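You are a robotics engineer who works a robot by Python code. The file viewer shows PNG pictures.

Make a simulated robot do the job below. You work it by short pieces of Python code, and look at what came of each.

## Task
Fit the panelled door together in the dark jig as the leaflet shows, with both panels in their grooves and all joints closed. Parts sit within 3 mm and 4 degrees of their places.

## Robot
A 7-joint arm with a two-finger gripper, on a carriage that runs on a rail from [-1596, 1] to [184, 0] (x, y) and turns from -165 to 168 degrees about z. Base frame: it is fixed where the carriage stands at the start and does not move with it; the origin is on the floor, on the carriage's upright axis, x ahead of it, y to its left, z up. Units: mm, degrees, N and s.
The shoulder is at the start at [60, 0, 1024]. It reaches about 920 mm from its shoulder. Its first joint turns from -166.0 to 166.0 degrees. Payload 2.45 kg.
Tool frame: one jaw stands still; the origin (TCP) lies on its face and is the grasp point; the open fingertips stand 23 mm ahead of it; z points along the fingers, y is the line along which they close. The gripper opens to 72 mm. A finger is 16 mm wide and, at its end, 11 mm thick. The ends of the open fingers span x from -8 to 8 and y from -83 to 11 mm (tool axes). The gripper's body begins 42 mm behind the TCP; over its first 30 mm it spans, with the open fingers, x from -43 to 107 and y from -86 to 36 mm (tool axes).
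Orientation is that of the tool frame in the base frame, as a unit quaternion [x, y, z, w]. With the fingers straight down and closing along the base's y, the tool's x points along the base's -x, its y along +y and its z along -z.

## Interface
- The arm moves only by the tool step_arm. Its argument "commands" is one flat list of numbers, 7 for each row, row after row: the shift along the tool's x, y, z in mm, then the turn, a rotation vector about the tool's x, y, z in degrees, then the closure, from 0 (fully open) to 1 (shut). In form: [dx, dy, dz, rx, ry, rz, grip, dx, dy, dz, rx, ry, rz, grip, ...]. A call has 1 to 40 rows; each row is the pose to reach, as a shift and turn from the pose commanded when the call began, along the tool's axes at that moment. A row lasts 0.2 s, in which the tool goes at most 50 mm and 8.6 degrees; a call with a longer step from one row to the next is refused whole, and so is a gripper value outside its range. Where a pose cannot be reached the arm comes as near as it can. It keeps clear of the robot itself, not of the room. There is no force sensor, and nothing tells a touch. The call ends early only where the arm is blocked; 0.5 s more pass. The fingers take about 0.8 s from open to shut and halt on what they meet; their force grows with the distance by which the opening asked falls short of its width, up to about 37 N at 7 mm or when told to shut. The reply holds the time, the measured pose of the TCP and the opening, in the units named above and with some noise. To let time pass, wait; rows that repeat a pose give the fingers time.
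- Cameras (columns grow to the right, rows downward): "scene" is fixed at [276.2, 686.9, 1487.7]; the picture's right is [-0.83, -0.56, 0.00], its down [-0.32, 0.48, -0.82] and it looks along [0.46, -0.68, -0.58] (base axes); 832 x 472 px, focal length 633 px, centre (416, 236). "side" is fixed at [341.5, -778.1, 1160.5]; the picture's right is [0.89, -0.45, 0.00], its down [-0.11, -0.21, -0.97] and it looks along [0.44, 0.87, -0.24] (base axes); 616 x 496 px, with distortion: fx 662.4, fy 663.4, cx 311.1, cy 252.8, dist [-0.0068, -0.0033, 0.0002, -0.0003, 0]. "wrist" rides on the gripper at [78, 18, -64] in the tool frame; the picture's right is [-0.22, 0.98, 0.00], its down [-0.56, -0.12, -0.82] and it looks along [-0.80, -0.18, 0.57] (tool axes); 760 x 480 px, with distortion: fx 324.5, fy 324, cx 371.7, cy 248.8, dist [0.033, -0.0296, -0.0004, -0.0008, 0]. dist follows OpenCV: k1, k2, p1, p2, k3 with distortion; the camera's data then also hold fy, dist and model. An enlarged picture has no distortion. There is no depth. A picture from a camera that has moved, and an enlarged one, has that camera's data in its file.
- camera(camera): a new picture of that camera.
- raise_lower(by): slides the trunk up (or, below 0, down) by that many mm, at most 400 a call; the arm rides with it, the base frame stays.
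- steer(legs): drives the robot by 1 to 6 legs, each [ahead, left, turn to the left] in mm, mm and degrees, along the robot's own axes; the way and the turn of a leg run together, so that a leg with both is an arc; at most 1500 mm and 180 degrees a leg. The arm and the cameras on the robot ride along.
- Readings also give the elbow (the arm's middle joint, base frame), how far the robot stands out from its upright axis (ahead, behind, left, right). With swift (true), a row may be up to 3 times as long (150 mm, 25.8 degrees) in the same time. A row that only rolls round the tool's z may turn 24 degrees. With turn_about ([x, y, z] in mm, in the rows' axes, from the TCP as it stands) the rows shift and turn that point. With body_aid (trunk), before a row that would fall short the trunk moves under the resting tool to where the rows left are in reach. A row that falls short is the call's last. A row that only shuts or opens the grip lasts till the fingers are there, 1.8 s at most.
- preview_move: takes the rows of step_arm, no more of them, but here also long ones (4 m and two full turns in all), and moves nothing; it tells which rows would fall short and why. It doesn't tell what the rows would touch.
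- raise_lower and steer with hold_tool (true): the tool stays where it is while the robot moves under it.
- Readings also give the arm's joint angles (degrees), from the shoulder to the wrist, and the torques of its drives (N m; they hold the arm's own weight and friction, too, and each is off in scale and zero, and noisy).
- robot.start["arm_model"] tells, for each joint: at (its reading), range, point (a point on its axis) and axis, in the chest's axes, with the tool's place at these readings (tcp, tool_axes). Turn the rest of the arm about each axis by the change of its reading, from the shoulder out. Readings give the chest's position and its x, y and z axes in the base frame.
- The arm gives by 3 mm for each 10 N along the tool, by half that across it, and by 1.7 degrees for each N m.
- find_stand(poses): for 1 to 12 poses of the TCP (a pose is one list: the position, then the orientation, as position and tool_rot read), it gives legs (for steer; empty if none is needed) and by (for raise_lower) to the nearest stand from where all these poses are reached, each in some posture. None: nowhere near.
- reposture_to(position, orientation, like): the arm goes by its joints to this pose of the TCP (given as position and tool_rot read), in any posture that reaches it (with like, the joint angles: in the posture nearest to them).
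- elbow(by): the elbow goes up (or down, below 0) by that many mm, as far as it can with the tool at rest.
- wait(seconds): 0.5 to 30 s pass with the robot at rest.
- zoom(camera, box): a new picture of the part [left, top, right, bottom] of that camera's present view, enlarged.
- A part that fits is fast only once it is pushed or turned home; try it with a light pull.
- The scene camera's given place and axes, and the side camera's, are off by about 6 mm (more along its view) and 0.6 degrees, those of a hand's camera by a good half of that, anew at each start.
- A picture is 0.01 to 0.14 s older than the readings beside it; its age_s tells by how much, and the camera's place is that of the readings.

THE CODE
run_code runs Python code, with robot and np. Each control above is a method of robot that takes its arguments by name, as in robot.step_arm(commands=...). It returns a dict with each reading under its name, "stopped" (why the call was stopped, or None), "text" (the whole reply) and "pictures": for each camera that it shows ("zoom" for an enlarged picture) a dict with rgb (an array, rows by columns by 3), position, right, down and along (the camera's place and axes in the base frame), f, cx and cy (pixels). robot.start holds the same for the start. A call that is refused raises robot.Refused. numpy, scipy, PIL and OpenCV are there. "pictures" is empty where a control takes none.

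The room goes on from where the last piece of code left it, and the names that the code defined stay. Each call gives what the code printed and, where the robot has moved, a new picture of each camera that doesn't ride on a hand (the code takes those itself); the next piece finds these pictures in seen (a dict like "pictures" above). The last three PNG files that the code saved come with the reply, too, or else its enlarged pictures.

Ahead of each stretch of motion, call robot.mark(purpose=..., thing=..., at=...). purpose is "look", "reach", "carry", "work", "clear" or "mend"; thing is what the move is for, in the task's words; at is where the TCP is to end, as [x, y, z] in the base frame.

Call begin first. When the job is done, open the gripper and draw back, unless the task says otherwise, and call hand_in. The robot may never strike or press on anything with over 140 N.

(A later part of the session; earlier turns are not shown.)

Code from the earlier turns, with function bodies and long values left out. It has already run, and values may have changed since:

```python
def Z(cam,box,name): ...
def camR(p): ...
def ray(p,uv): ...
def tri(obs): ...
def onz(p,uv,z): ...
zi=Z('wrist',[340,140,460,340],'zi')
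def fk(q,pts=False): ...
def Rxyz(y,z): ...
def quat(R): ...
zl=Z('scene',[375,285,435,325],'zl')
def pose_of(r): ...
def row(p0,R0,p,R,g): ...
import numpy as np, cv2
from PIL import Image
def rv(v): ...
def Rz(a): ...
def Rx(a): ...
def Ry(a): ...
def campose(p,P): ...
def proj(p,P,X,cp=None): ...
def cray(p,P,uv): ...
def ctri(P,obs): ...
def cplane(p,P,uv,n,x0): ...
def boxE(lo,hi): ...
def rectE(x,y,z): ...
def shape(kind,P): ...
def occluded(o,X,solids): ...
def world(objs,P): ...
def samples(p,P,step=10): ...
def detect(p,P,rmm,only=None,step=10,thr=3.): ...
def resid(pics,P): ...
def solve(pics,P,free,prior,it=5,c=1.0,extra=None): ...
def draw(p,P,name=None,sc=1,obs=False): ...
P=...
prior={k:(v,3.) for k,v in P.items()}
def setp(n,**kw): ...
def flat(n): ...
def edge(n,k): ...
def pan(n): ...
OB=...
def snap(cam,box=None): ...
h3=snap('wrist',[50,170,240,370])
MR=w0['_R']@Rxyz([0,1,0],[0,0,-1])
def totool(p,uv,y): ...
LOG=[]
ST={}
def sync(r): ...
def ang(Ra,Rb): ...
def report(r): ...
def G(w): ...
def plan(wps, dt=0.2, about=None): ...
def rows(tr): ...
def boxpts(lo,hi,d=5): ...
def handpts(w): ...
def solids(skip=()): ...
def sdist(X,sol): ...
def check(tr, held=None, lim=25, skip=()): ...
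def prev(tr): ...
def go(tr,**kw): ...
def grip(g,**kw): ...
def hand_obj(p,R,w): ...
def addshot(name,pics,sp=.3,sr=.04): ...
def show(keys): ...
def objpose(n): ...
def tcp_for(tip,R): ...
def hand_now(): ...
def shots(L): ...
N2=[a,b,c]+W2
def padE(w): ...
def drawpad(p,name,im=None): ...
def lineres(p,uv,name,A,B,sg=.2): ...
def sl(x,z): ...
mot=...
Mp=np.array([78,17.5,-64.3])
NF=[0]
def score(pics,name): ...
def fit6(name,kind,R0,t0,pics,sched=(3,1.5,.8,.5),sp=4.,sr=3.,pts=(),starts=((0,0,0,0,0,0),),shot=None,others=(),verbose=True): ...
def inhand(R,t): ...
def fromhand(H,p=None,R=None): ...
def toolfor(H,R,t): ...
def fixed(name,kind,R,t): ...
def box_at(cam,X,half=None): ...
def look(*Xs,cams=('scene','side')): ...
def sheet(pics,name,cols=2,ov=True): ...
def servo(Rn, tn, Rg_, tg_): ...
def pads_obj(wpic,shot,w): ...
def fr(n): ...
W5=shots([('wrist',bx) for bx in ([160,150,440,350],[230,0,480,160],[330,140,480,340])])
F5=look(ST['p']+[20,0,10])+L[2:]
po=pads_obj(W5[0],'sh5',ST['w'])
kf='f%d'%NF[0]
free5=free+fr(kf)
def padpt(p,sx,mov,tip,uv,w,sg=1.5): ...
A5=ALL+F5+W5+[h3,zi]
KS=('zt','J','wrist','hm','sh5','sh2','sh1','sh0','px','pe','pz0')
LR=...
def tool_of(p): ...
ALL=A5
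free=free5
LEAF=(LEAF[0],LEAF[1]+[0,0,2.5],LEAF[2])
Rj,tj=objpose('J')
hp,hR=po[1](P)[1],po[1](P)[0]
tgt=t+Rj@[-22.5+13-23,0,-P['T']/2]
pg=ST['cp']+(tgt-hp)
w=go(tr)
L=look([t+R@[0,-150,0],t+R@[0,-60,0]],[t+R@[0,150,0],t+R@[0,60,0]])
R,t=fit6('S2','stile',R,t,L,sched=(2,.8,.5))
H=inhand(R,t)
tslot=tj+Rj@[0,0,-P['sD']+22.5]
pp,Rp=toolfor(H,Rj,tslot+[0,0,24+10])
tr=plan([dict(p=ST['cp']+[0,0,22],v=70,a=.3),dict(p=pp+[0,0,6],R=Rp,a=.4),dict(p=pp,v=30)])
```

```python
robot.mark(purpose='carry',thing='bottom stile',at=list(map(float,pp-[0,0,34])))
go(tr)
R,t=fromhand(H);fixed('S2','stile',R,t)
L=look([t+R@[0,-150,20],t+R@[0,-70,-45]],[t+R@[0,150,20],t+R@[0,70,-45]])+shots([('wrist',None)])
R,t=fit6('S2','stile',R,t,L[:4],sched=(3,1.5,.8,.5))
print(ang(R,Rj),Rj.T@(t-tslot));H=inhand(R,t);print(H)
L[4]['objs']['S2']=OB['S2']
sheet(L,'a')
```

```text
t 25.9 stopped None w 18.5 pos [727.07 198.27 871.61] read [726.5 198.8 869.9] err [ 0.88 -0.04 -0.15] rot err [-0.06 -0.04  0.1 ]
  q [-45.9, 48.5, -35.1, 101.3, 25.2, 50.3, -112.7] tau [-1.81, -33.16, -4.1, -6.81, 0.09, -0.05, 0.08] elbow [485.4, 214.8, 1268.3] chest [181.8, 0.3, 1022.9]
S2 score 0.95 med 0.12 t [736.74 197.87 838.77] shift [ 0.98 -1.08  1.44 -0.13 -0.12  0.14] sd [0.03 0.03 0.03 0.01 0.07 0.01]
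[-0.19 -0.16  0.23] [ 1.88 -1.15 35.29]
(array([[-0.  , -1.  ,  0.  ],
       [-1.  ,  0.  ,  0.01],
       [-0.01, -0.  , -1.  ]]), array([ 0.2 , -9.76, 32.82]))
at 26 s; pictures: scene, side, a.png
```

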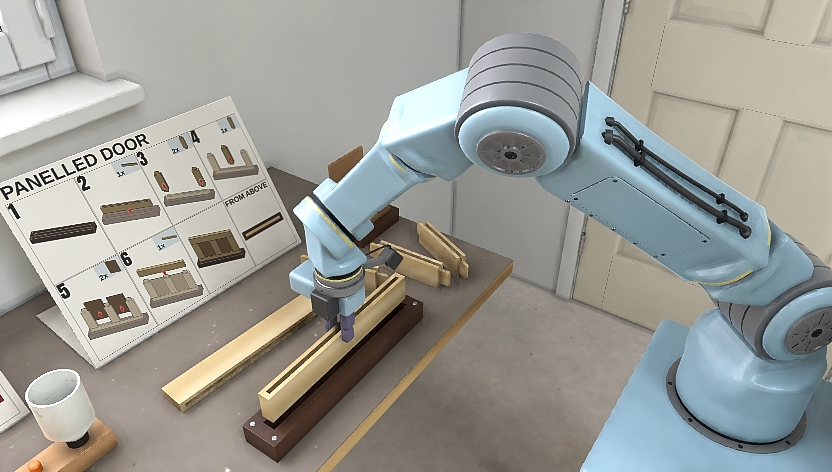

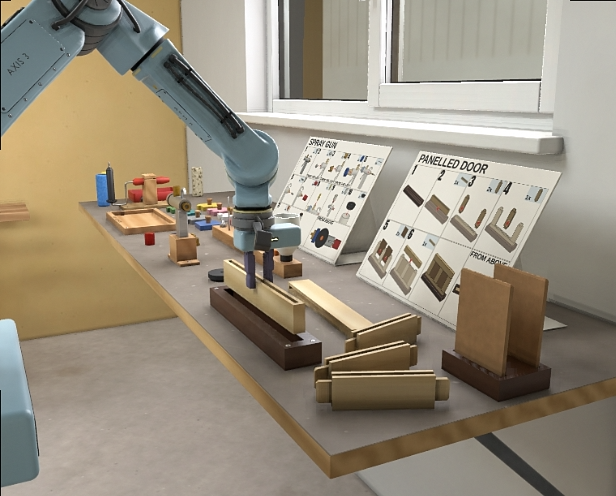

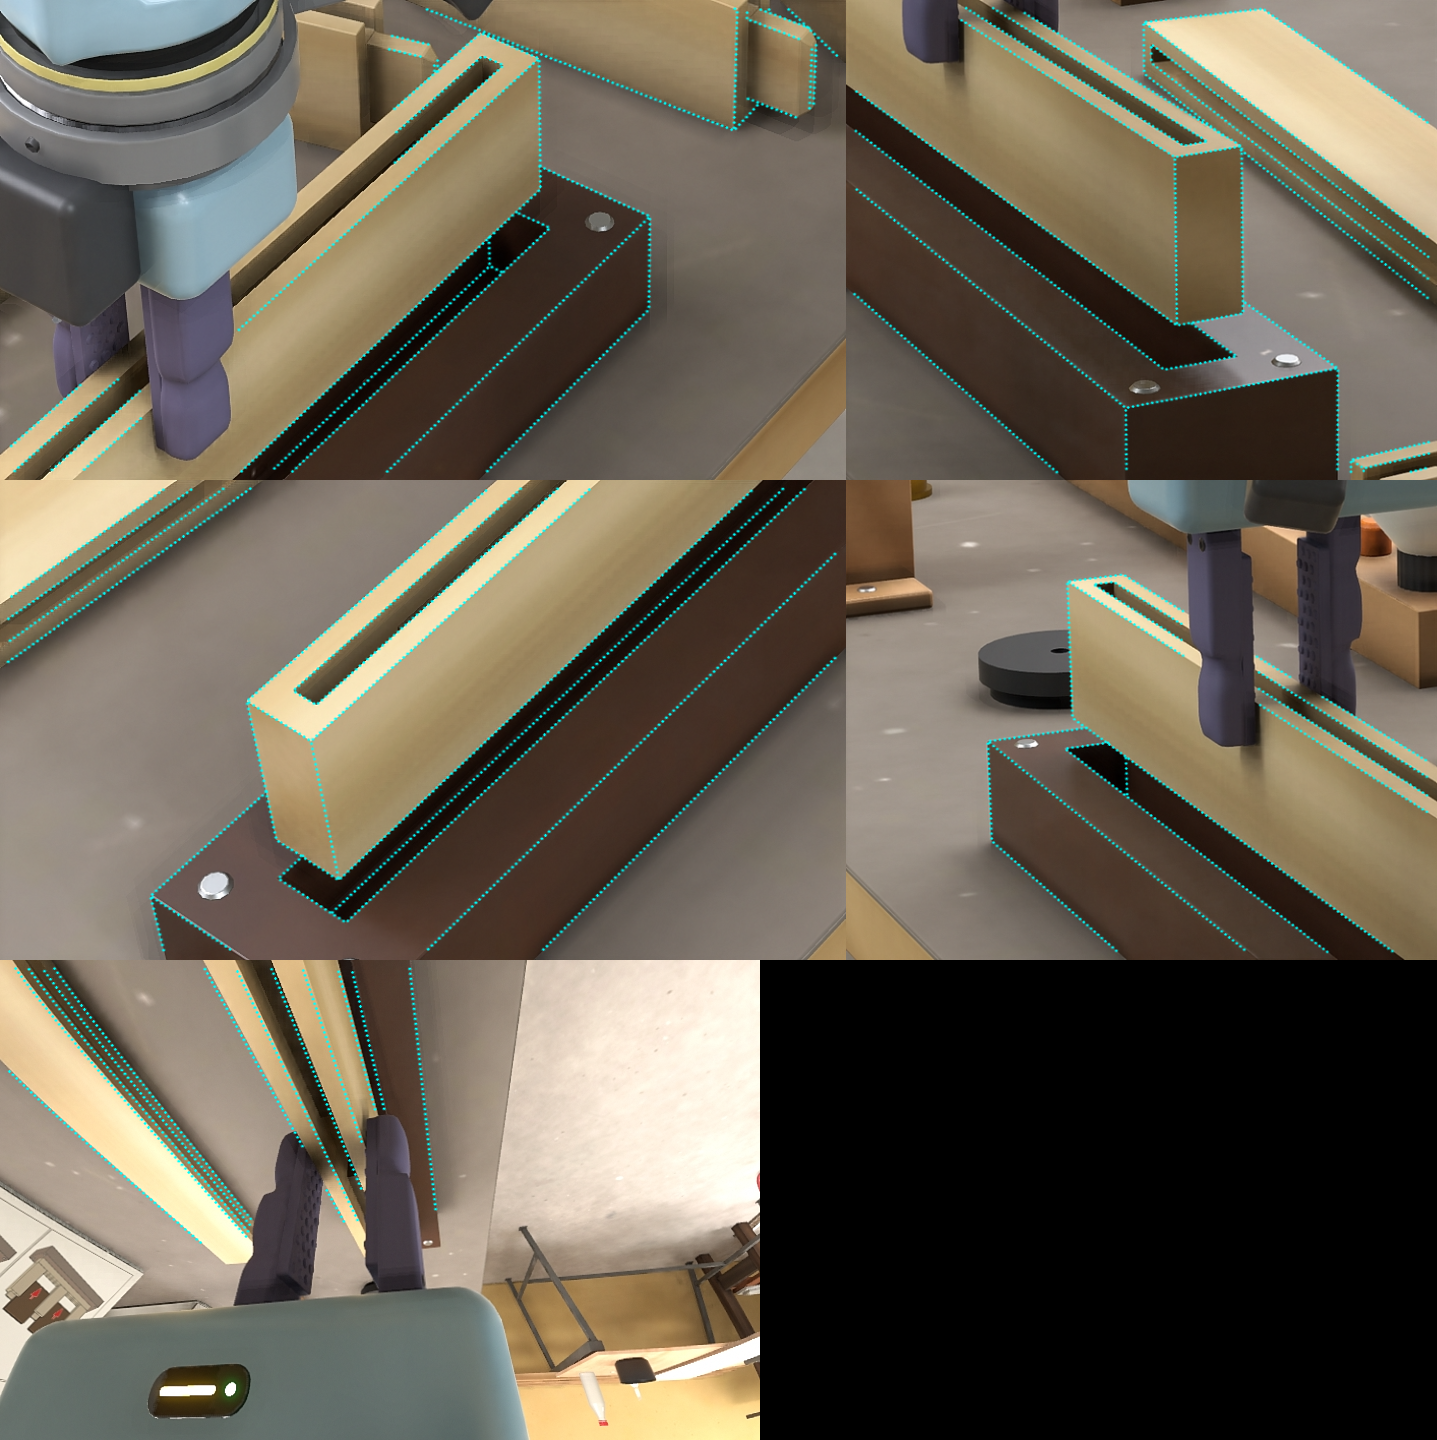

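```python
pp,Rp=servo(R,t,Rj,tslot)
tr=plan([dict(p=pp+[0,0,28],R=Rp,v=20,a=.2),dict(p=pp+[0,0,20],v=16,a=.2)])
go(tr)
R,t=fromhand(H);fixed('S2','stile',R,t)
L=look([t+R@[0,-150,20],t+R@[0,-70,-45]],[t+R@[0,150,20],t+R@[0,70,-45]])
R,t=fit6('S2','stile',R,t,L,sched=(2,.8,.5))
print(ang(R,Rj),Rj.T@(t-tslot))
```

```text
t 27.3 stopped None w 18.5 pos [725.51 197.79 861.44] read [725.3 199.  858.2] err [ 1.1  -1.6   4.95] rot err [-0.04 -0.29 -0.07]
  q [-45.3, 49.3, -34.0, 101.6, 26.7, 48.6, -112.6] tau [-2.72, -24.77, -2.15, -5.74, 0.17, -0.02, 0.16] elbow [489.2, 217.9, 1264.5] chest [181.3, 0.1, 1023.1]
S2 score 0.95 med 0.12 t [735.44 198.3  827.78] shift [ 0.22  0.85 -0.83 -0.02  0.11 -0.06] sd [0.03 0.03 0.03 0.01 0.07 0.01]
[ 0.01 -0.14 -0.22] [ 0.59 -0.71 24.3 ]
at 27 s; pictures: scene, side, 202_zoom.png, 203_zoom.png, 204_zoom.png
```

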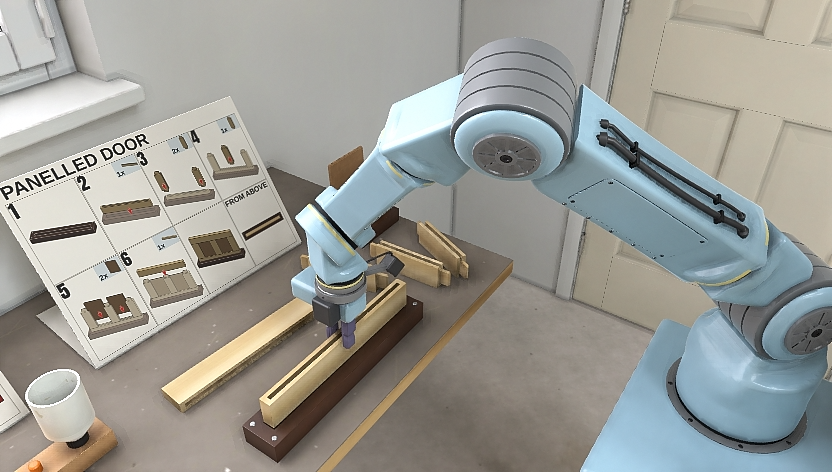

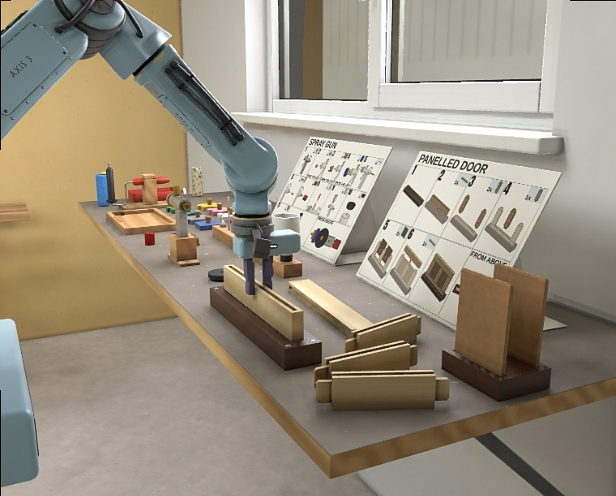

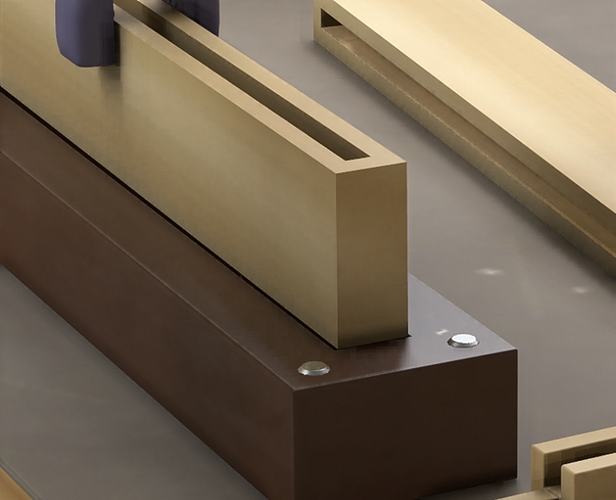

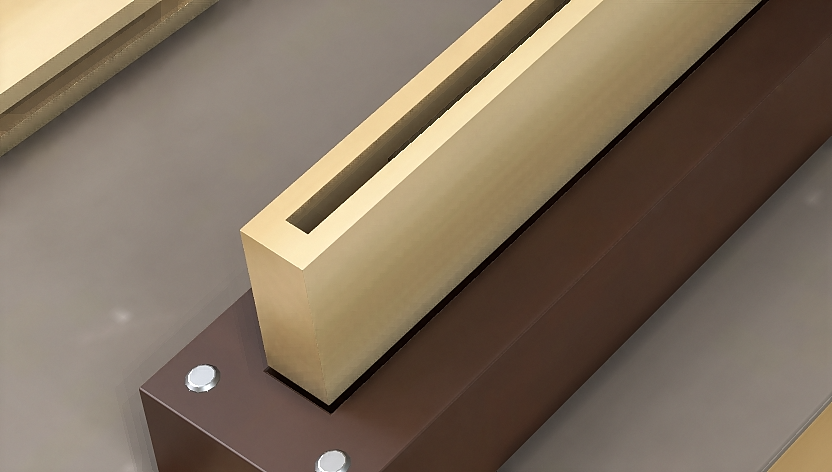

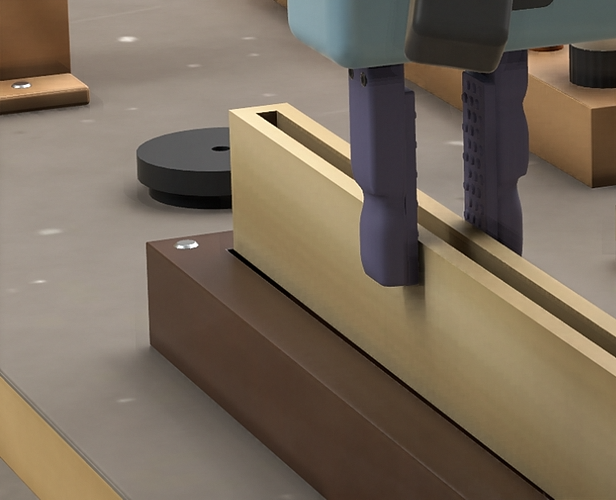

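```python
robot.mark(purpose='mend',thing='bottom stile',at=list(map(float,pp)))
tr=plan([dict(p=ST['cp']+[-.5,.6,5.5],R=Rz(.1)@ST['cR'],v=15,a=.2)])
go(tr)
def meas(name,kind,H,boxes,sched=(2,.8,.5)):
    R,t=fromhand(H);fixed(name,kind,R,t)
    L=look(*[[t+R@np.array(x,float) for x in b] for b in boxes])
    R,t=fit6(name,kind,R,t,L,sched=sched);return R,t,L
SB=[[[0,-150,20],[0,-70,-45]],[[0,150,20],[0,70,-45]]]
R,t,L=meas('S2','stile',H,SB)
print(ang(R,Rj),Rj.T@(t-tslot));sheet(L,'a')
```

```text
t 28.5 stopped None w 18.5 pos [726.16 200.28 862.76] read [725.3 198.9 863.1] err [2.25 0.29 0.76] rot err [-0.03  0.   -0.22]
  q [-46.1, 49.6, -35.2, 101.6, 27.5, 49.6, -113.6] tau [-2.54, -32.91, -4.6, -6.95, 0.0, 0.06, 0.12] elbow [489.0, 221.2, 1261.5] chest [181.5, 0.9, 1023.8]
S2 score 0.94 med 0.11 t [734.71 199.55 829.  ] shift [-0.99 -0.39 -0.87  0.01  0.08  0.  ] sd [0.03 0.03 0.03 0.01 0.07 0.01]
[ 0.04  0.12 -0.21] [-0.15  0.53 25.53]
at 29 s; pictures: scene, side, a.png
```

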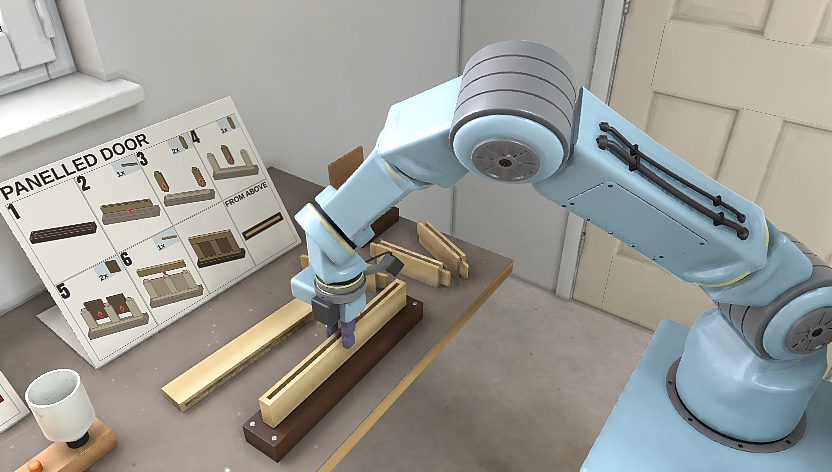

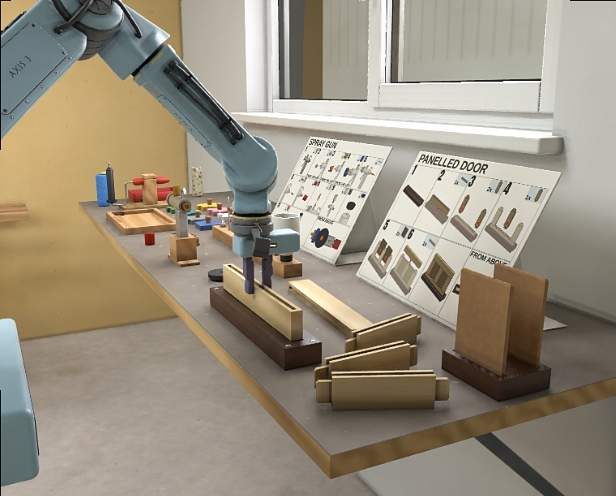

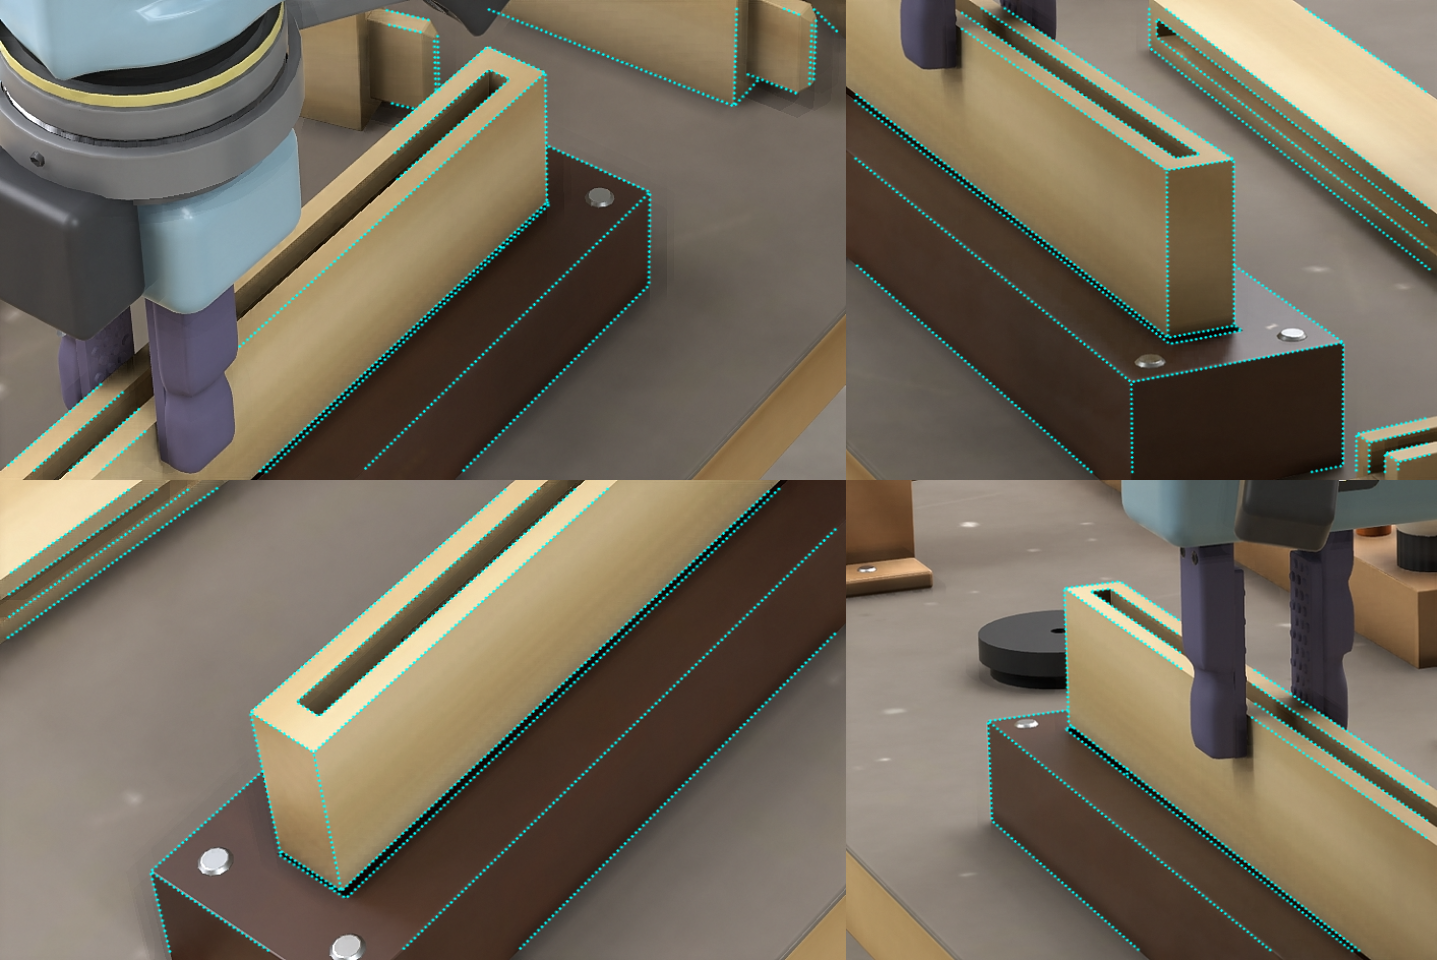

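```python
robot.mark(purpose='carry',thing='bottom stile',at=list(map(float,pp)))
tr=plan([dict(p=ST['cp']+[0,-.1,-.4],R=Rz(.2)@ST['cR'],T=.2,a=.1),dict(p=ST['cp']+[0,-.1,-5],v=10,a=.2)])
go(tr)
R,t,L=meas('S2','stile',H,SB)
print(ang(R,Rj),Rj.T@(t-tslot))
```

```text
t 29.7 stopped None w 18.5 pos [726.59 199.91 857.9 ] read [725.  198.6 857. ] err [2.68 0.02 0.9 ] rot err [ 0.5  -0.02  0.01]
  q [-45.3, 49.7, -34.3, 101.8, 28.2, 48.8, -114.4] tau [-2.29, -30.83, -3.38, -6.82, -0.07, -0.04, 0.01] elbow [485.8, 218.8, 1261.7] chest [181.5, 0.7, 1023.8]
S2 score 0.93 med 0.15 t [734.93 199.56 825.27] shift [-1.22 -0.38  0.25  0.42  0.02 -0.05] sd [0.03 0.04 0.03 0.01 0.08 0.01]
[0.99 0.04 0.17] [ 0.07  0.54 21.8 ]
at 30 s; pictures: scene, side, 216_zoom.png, 217_zoom.png, 218_zoom.png
```

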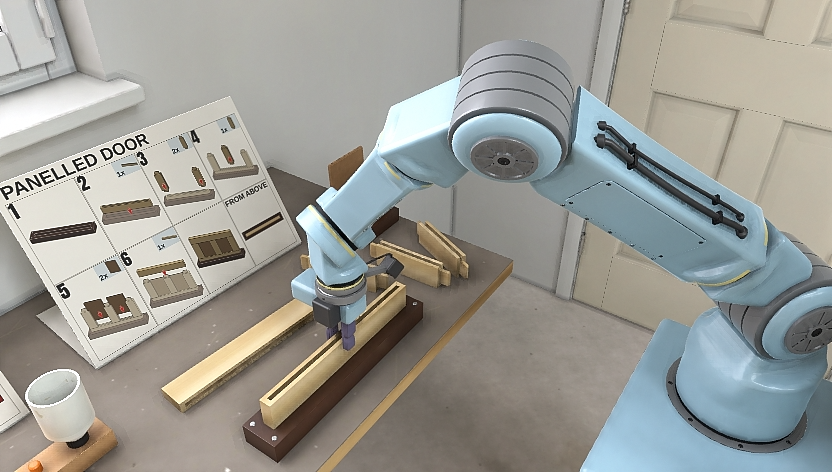

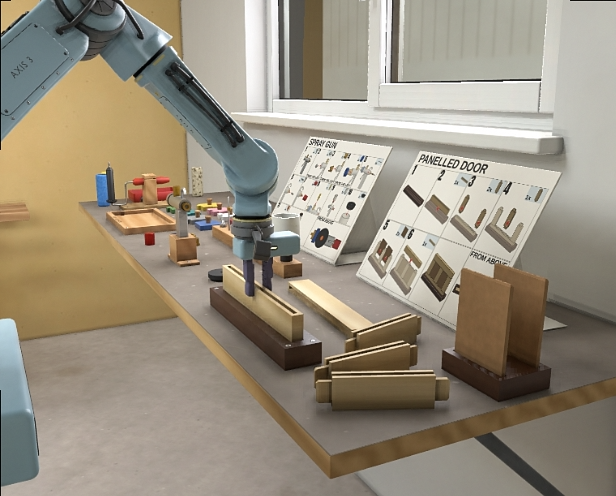

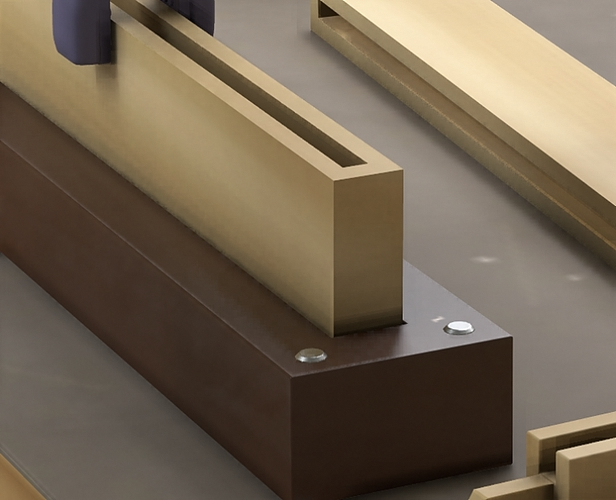

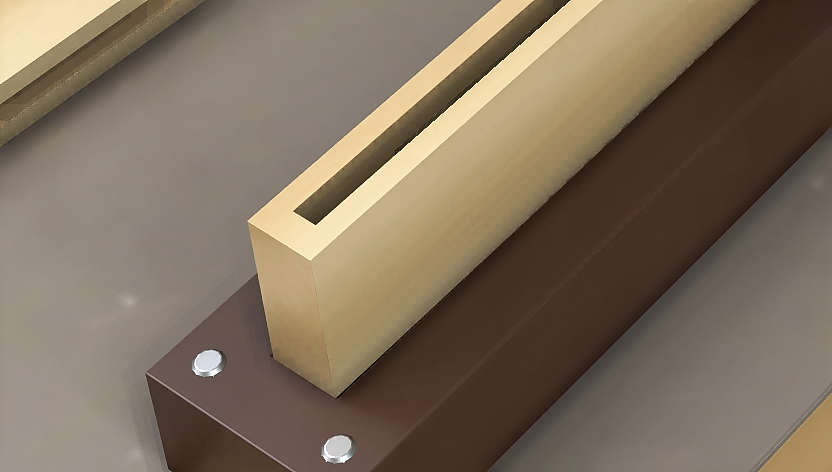

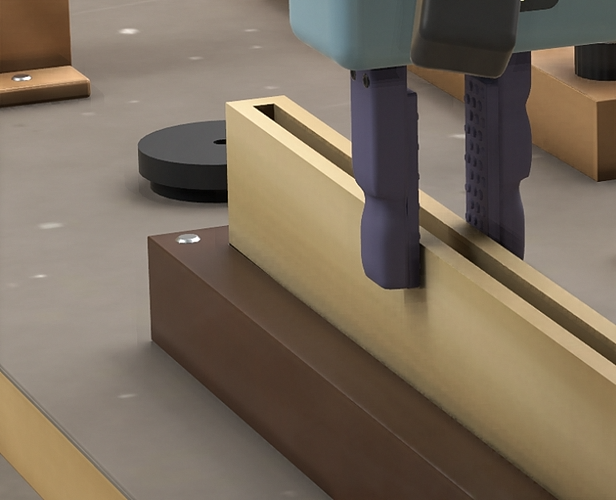

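```python
tr=plan([dict(p=ST['cp']+[0,-1.4,0],T=.3,a=.1),dict(p=ST['cp']+[0,-1.3,-2],v=10,a=.2)])
go(tr)
R,t,L=meas('S2','stile',H,SB)
print(ang(R,Rj),Rj.T@(t-tslot))
```

```text
t 31.0 stopped None w 18.5 pos [726.06 197.77 855.1 ] read [724.3 198.2 854.3] err [ 2.15 -0.82  0.11] rot err [ 0.04 -0.16 -0.07]
  q [-45.5, 50.1, -34.5, 101.8, 28.1, 48.5, -114.1] tau [-1.4, -31.74, -4.31, -6.99, -0.07, 0.14, -0.05] elbow [486.7, 221.8, 1259.0] chest [181.6, 0.9, 1023.7]
S2 score 0.93 med 0.14 t [734.54 198.49 822.42] shift [-1.15  0.97  0.18  0.89  0.38 -0.07] sd [0.04 0.04 0.04 0.01 0.11 0.01]
[0.99 0.26 0.06] [-0.31 -0.52 18.95]
at 31 s; pictures: scene, side, 223_zoom.png, 224_zoom.png, 225_zoom.png
```

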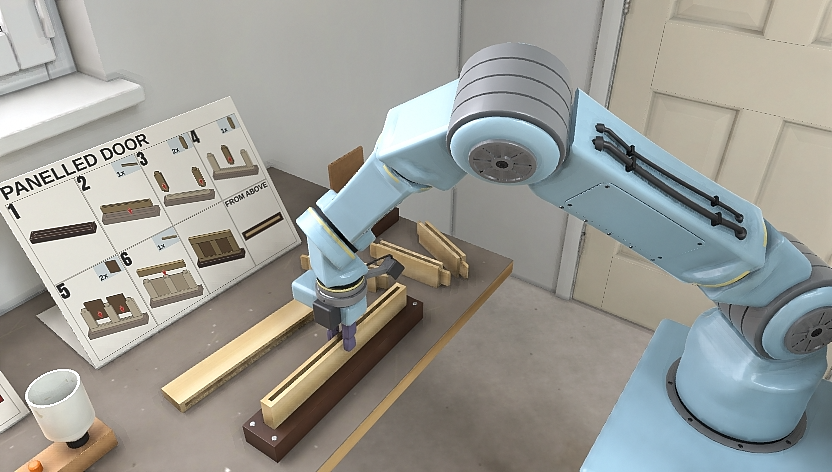

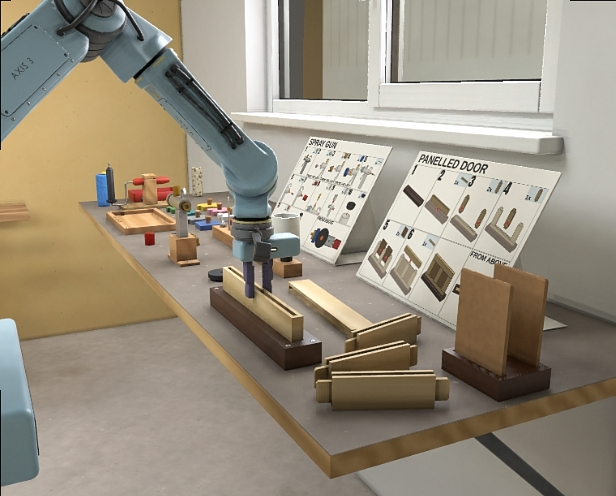

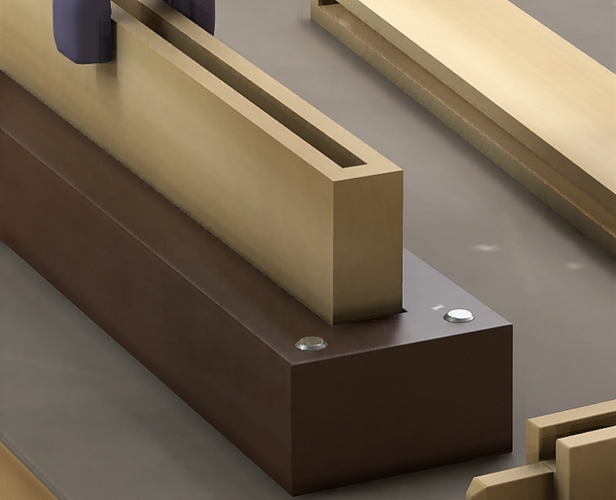

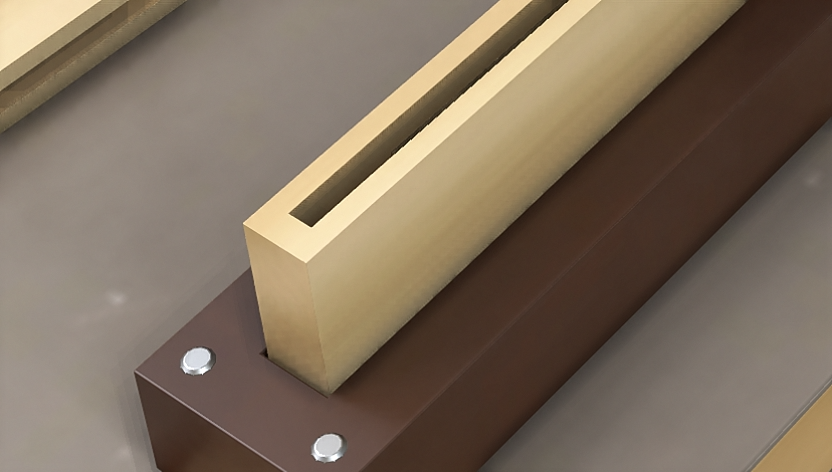

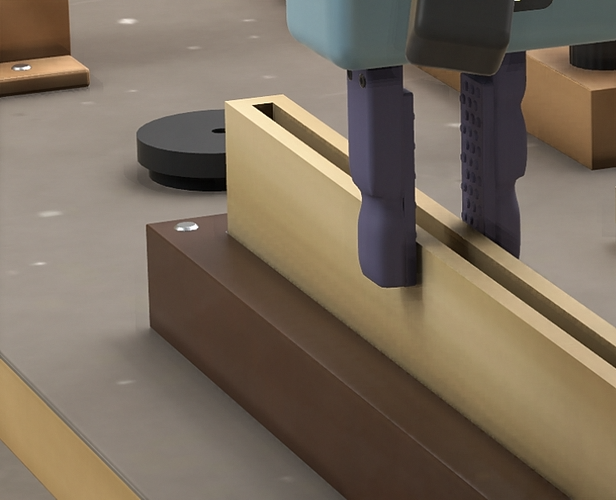

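```python
H=inhand(R,t)
pp,Rp=servo(R,t,Rj,tslot)
robot.mark(purpose='work',thing='bottom stile',at=list(map(float,pp)))
tr=plan([dict(p=pp+[0,0,4],R=Rp,v=25,a=.2),dict(p=pp+[0,0,-2.5],v=15,a=.2)])
go(tr)
R,t,L=meas('S2','stile',H,SB)
print(ang(R,Rj),Rj.T@(t-tslot))
```

```text
t 32.6 stopped None w 18.5 pos [726.41 199.87 838.36] read [723.9 200.9 837.2] err [2.34 0.18 4.87] rot err [-0.15 -0.1   0.12]
  q [-45.5, 52.1, -33.8, 101.4, 29.0, 46.4, -113.1] tau [-1.34, -24.44, -2.83, -5.23, 0.12, -0.45, 0.13] elbow [496.1, 224.5, 1250.4] chest [180.3, -0.1, 1023.2]
S2 score 0.95 med 0.11 t [735.07 199.34 805.73] shift [ 0.07 -0.61  0.02  0.21 -0.28 -0.09] sd [0.05 0.04 0.04 0.01 0.14 0.01]
[ 0.02 -0.22  0.09] [0.22 0.32 2.26]
at 33 s; pictures: scene, side, 230_zoom.png, 231_zoom.png, 232_zoom.png
```

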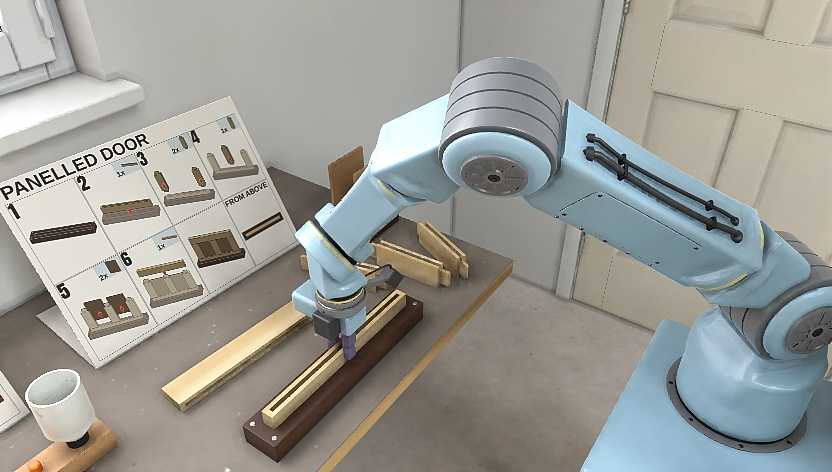

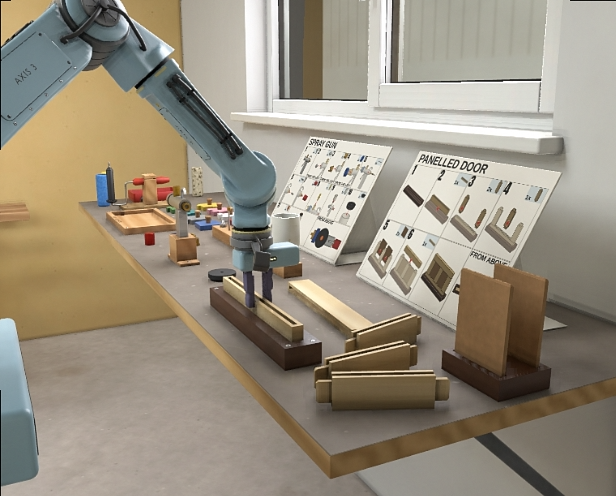

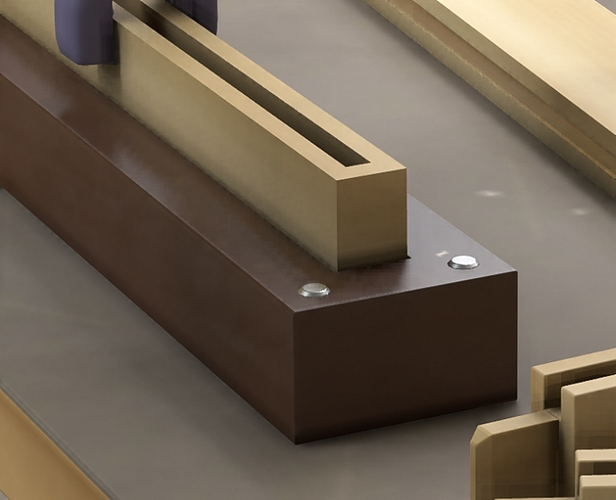

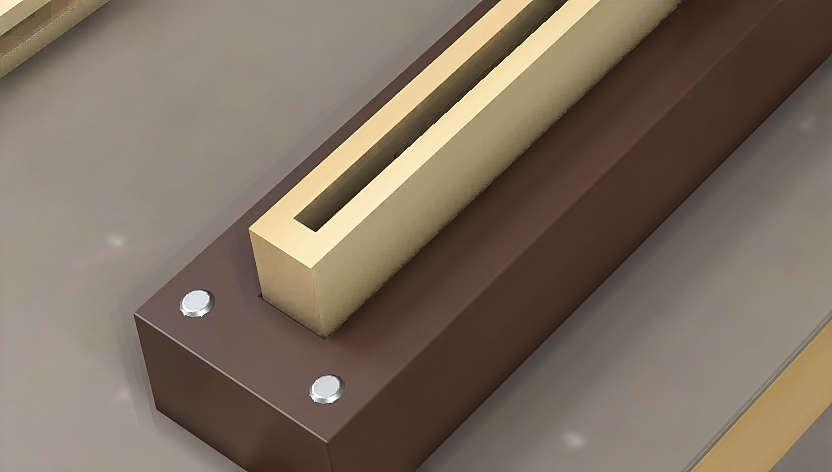

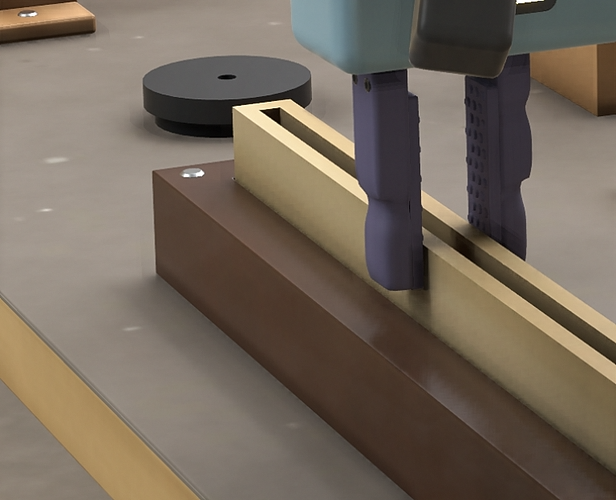

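```python
zl['cam']='scene'
top=cplane(zl,P,(320,176),[0,0,1],tj);bot=cplane(zl,P,(322,295),[0,1,0],top);print(top,bot,top-bot)
zl['objs']={'J':OB['J']};draw(zl,P,'a')
g=cv2.convertScaleAbs(zl['rgb'][150:400,200:480],alpha=3.5);Image.fromarray(cv2.resize(g,None,fx=3,fy=3,interpolation=cv2.INTER_CUBIC)).save('b.png')
```

```text
[744.6   48.44 805.18] [744.69  48.44 782.99] [-0.09  0.   22.2 ]
at 33 s; pictures: a.png, b.png
```

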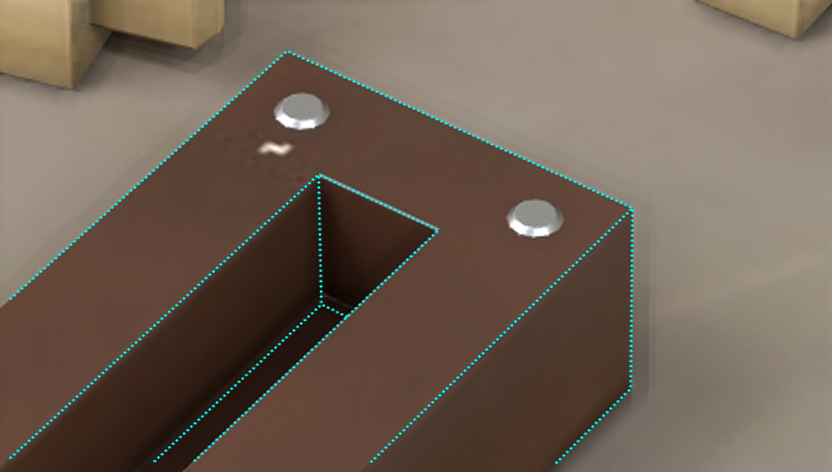

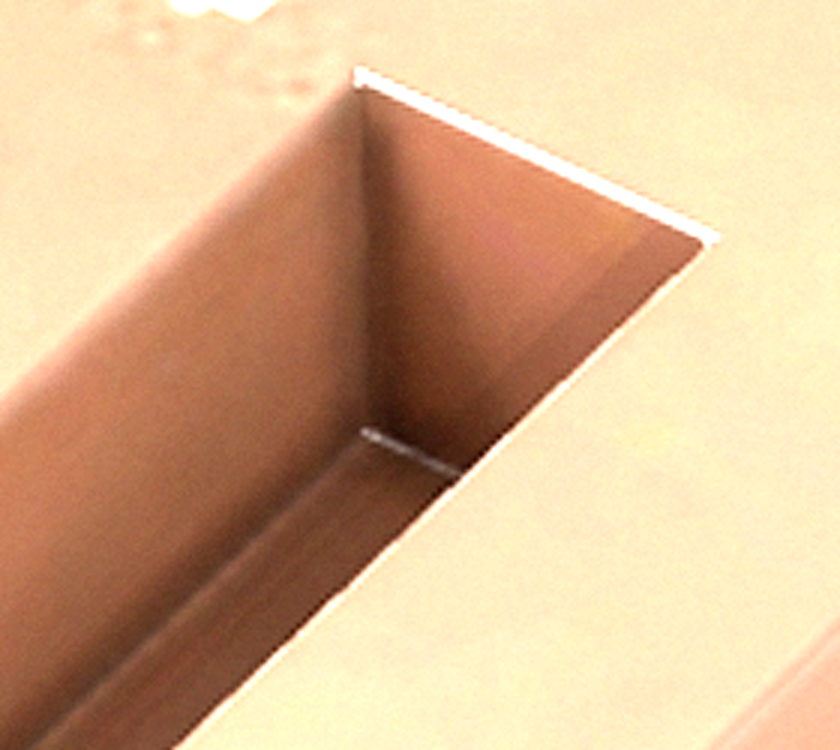

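```python
P['sD']=22.;free=[k for k in free if k!='sD']
mot=mot.replace("'cam':np.r_[boxpts([68,-2,-95],[107,42,-52],7),boxpts([30,0,-98],[70,25,-70],7)]","'cam':np.r_[boxpts([-16,-15,-28],[16,15,2],5)@MR+Mp,boxpts([30,0,-98],[70,25,-72],7)]")
mot=mot.replace("ST['p'],ST['R']=tp,tR;","ST['p'],ST['R']=.5*tp+.5*(p+R@ROFF),tR;")
ROFF=np.mean([l[1].T@((l[2]-l[3].T@MR@(Mp+[P['hm.0'],P['hm.1'],P['hm.2']]))-l[0]) for l in LOG],0);print('ROFF',ROFF)
D_=np.array([(l[2]-l[3].T@MR@(Mp+[P['hm.0'],P['hm.1'],P['hm.2']]))-l[0] for l in LOG]);print(D_.T)
exec(mot)
RS,tS=objpose('S2');fixed('S2','stile',RS,tS)
def railgrasp(n,al,zt_=2.,yin=22.,gap=2.5):
    # tip centre at local z=zt_, yin from the top shoulder
    R,t=objpose(n);a=np.radians(al);z=R@np.array([0,np.cos(a),-np.sin(a)]);Rg=Rxyz(-R[:,0],z)
    tip=t+R@[-P['T']/2-gap,-65+yin,zt_];return tip-23*z,Rg
for al in (58,62,66):
    pg,Rg=railgrasp('R1',al,zt_=0,yin=22);print(al,pg);check([(pg,Rg,G(34))])
for al in (45,50,55):
    pg,Rg=railgrasp('R2',al,zt_=0,yin=24);print(al,pg);check([(pg,Rg,G(34))])
    pg,Rg=railgrasp('R3',al,zt_=0,yin=24);print(al,pg);check([(pg,Rg,G(34))],skip=('R2','R1'))
```

```text
ROFF [ 0.15 -1.45 -0.66]
[[ 0.91  1.8   2.33  1.23  1.58  1.17  0.76 -0.6   0.57  0.21  0.86  1.59  1.76  2.51]
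 [-0.56 -0.03  0.15 -1.16  1.01 -0.8  -1.03 -0.66 -0.53 -1.21  1.38  1.31 -0.43 -1.03]
 [ 0.82  0.06 -0.46 -0.37  0.18  1.78  2.63  1.52  1.71  3.24 -0.34  0.9   0.8   1.16]]
58 [818.05  27.51 813.25]
1 rows; clearances {('fix', 'R1'): (2.5, 0), ('fix', 'table'): (18.1, 0), ('mov', 'R1'): (12.7, 0), ('mov', 'R2'): (20.8, 0), ('mov', 'table'): (18.1, 0), ('body', 'R2'): (21.7, 0), ('cam', 'J'): (7.1, 0), ('cam', 'S2'): (15.1, 0)}
62 [819.4   27.85 814.05]
1 rows; clearances {('fix', 'R1'): (2.5, 0), ('fix', 'table'): (18.6, 0), ('mov', 'R1'): (12.7, 0), ('mov', 'R2'): (21.4, 0), ('mov', 'table'): (18.6, 0), ('cam', 'J'): (14.7, 0), ('cam', 'S2'): (13.8, 0)}
66 [820.79  28.21 814.76]
1 rows; clearances {('fix', 'R1'): (2.5, 0), ('fix', 'table'): (19.1, 0), ('mov', 'R1'): (12.7, 0), ('mov', 'R2'): (21.9, 0), ('mov', 'table'): (19.1, 0), ('cam', 'J'): (22.2, 0), ('cam', 'S2'): (12.3, 0)}
45 [734.69 -45.38 810.01]
1 rows; clearances {('fix', 'R2'): (2.5, 0), ('fix', 'table'): (16.7, 0), ('mov', 'R2'): (12.7, 0), ('mov', 'R3'): (-0.9, 0), ('mov', 'table'): (16.7, 0), ('body', 'R3'): (16.7, 0), ('cam', 'table'): (23.9, 0)}
45 [722.64 -92.91 810.01]
1 rows; clearances {('fix', 'R3'): (2.5, 0), ('fix', 'table'): (16.7, 0), ('mov', 'R3'): (12.7, 0), ('mov', 'table'): (16.7, 0), ('cam', 'table'): (17.8, 0)}
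50 [736.17 -45.31 811.36]
1 rows; clearances {('fix', 'R2'): (2.5, 0), ('fix', 'table'): (17.2, 0), ('mov', 'R2'): (12.7, 0), ('mov', 'R3'): (1.1, 0), ('mov', 'table'): (17.2, 0), ('body', 'R3'): (18.0, 0)}
50 [723.99 -93.52 811.36]
1 rows; clearances {('fix', 'R3'): (2.5, 0), ('fix', 'table'): (17.2, 0), ('mov', 'R3'): (12.7, 0), ('mov', 'table'): (17.2, 0)}
55 [737.76 -45.24 812.59]
1 rows; clearances {('fix', 'R2'): (2.5, 0), ('fix', 'table'): (17.7, 0), ('mov', 'R2'): (12.7, 0), ('mov', 'R3'): (2.4, 0), ('mov', 'table'): (17.7, 0), ('body', 'R3'): (20.6, 0)}
55 [725.44 -94.18 812.59]
1 rows; clearances {('fix', 'R3'): (2.5, 0), ('fix', 'table'): (17.7, 0), ('mov', 'R3'): (12.7, 0), ('mov', 'table'): (17.7, 0)}
at 33 s; pictures: none, as the robot has not moved
```

```python
pg,Rg=railgrasp('R1',61,zt_=0,yin=22)
OFF=ST['p']-ST['cp'];OFF[2]=.5;print(OFF)
p1=ST['cp']+[0,0,4]
tr=[(ST['cp']+[0,0,2.5],ST['cR'],G(22)),(p1,ST['cR'],G(28))]
def plan_from(start,wps,**kw):
    sv=ST['cp'],ST['cR'],ST['cg'];ST['cp'],ST['cR'],ST['cg']=start
    try: return plan(wps,**kw)
    finally: ST['cp'],ST['cR'],ST['cg']=sv
tr+=plan_from(tr[-1],[dict(p=p1+[-4,0,40],g=G(34),v=110,a=.3),dict(p=pg-OFF-Rg[:,2]*60+[0,0,10],R=Rg,a=.5),dict(p=pg-OFF-Rg[:,2]*38,v=60)])
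check([(p+OFF,R,g) for p,R,g in tr[2:]]);prev(tr)
```

```text
[2.34 0.18 0.5 ]
18 rows; clearances {('fix', 'J'): (16.6, 0), ('fix', 'S2'): (-0.1, 0), ('mov', 'J'): (16.6, 0), ('mov', 'S2'): (10.3, 0), ('fix', 'R1'): (8.3, 17), ('mov', 'R1'): (15.0, 17)}
preview: every row is in reach
at 33 s; pictures: scene, side
```

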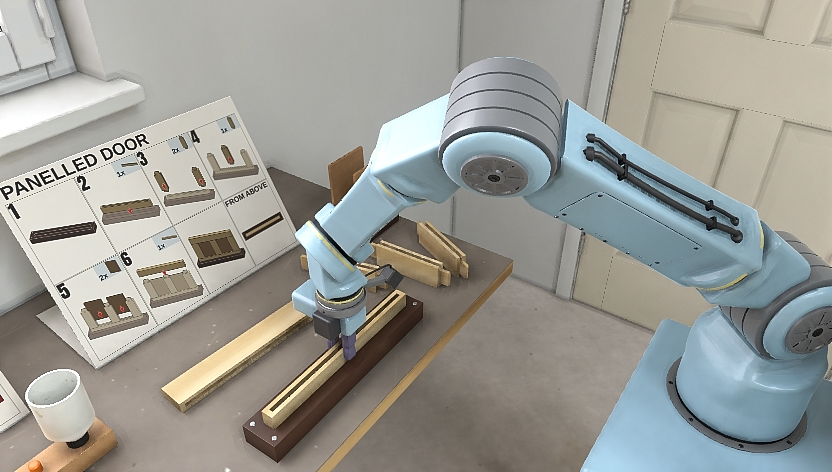

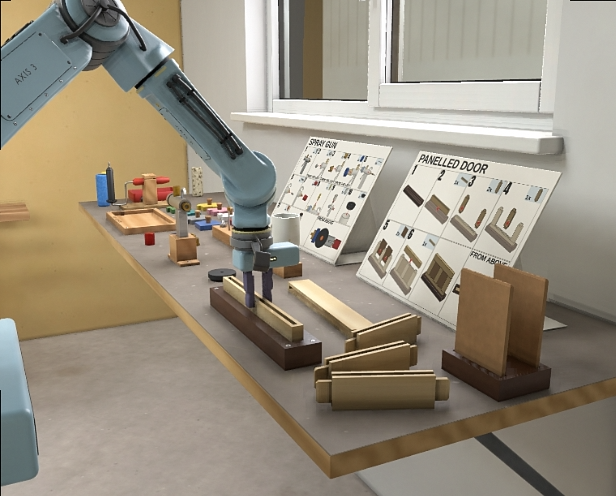

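```python
p1=ST['cp']+[-1.5,0,4.5]
tr=[(ST['cp']+[0,0,2.5],ST['cR'],G(21)),(ST['cp']+[0,0,4],ST['cR'],G(27)),(p1,ST['cR'],G(30))]
tr+=plan_from(tr[-1],[dict(p=p1+[-3,0,40],g=G(34),v=110,a=.3),dict(p=pg-OFF-Rg[:,2]*60+[0,0,10],R=Rg,a=.5),dict(p=pg-OFF-Rg[:,2]*38,v=60)])
robot.mark(purpose='reach',thing='first end rail',at=list(map(float,pg)))
w=go(tr)
def recheck(n,kind,boxes,**kw):
    R,t=objpose(n);L=look(*[[t+R@np.array(x,float) for x in b] for b in boxes])
    R2,t2=fit6(n,kind,R,t,L,**kw);print('  moved',t2-t,ang(R2,R));return R2,t2,L
RBx=[[[0,-85,-22],[0,85,22]]]
old=OB['R1'];R,t,L=recheck('R1','rail',RBx,sched=(2,.8,.5));OB['R1']=old
def handfit(extra=(),rmm=(1.5,.8,.5),only=None,boxes=([130,130,450,350],[200,0,520,200],[400,0,760,230])):
    # true hand pose from the wrist view of known things (and the pads in fixed cameras)
    NF[0]+=1;k='s%d'%NF[0];W=shots([('wrist',b) for b in boxes])
    keys=[k+'.%d'%i for i in range(6)];pr=dict(prior)
    for i,q in enumerate(keys): P[q]=0.;pr[q]=(0,.8 if i<3 else .1)
    po=pads_obj(W[0],k,ST['w'])
    for p in W: p['shot']=k
    A=W+list(extra)
    for p in A: p['objs']['H']=po
    for r_ in rmm:
        for p in W: detect(p,P,r_,only=only)
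        for p in extra: detect(p,P,r_,only=('H',))
        s,m=solve(A,P,keys,pr,it=4)
    R,p=po[1](P);print('hand',p,'vs est',p-ST['p'],'vs cmd',p-ST['cp'],'rot',ang(R,ST['cR']),'sd',np.array([s[q] for q in keys]),'med %.2f'%m)
    ST['p'],ST['R']=p,R
    return A
A=handfit(look(ST['p']+ST['R']@[0,-15,0]))
sheet(L+A,'a')
```

```text
t 37.1 stopped None w 33.1 pos [799.82  21.74 846.65] read [799.6  22.5 845.6] err [ 0.95 -1.28  0.05] rot err [-0.22 -0.04  0.36]
  q [-23.6, 49.3, -32.3, 112.6, 98.8, 32.9, -117.3] tau [-1.75, -30.69, -4.0, -6.23, 0.23, 0.29, -0.08] elbow [551.2, 110.4, 1266.7] chest [181.2, 0.5, 1022.7]
R1 score 0.91 med 0.16 t [874.45  29.62 793.72] shift [-0.02 -0.01 -0.02 -0.11 -0.03 -0.  ] sd [0.03 0.03 0.02 0.1  0.04 0.02]
  moved [-0.02 -0.01 -0.02] [-0.11 -0.03 -0.  ]
hand [800.83  21.95 847.14] vs est [1.02 0.21 0.49] vs cmd [ 1.97 -1.07  0.54] rot [-0.22 -0.01  0.28] sd [0.04 0.04 0.03 0.01 0.01 0.01] med 0.21
at 37 s; pictures: scene, side, a.png
```

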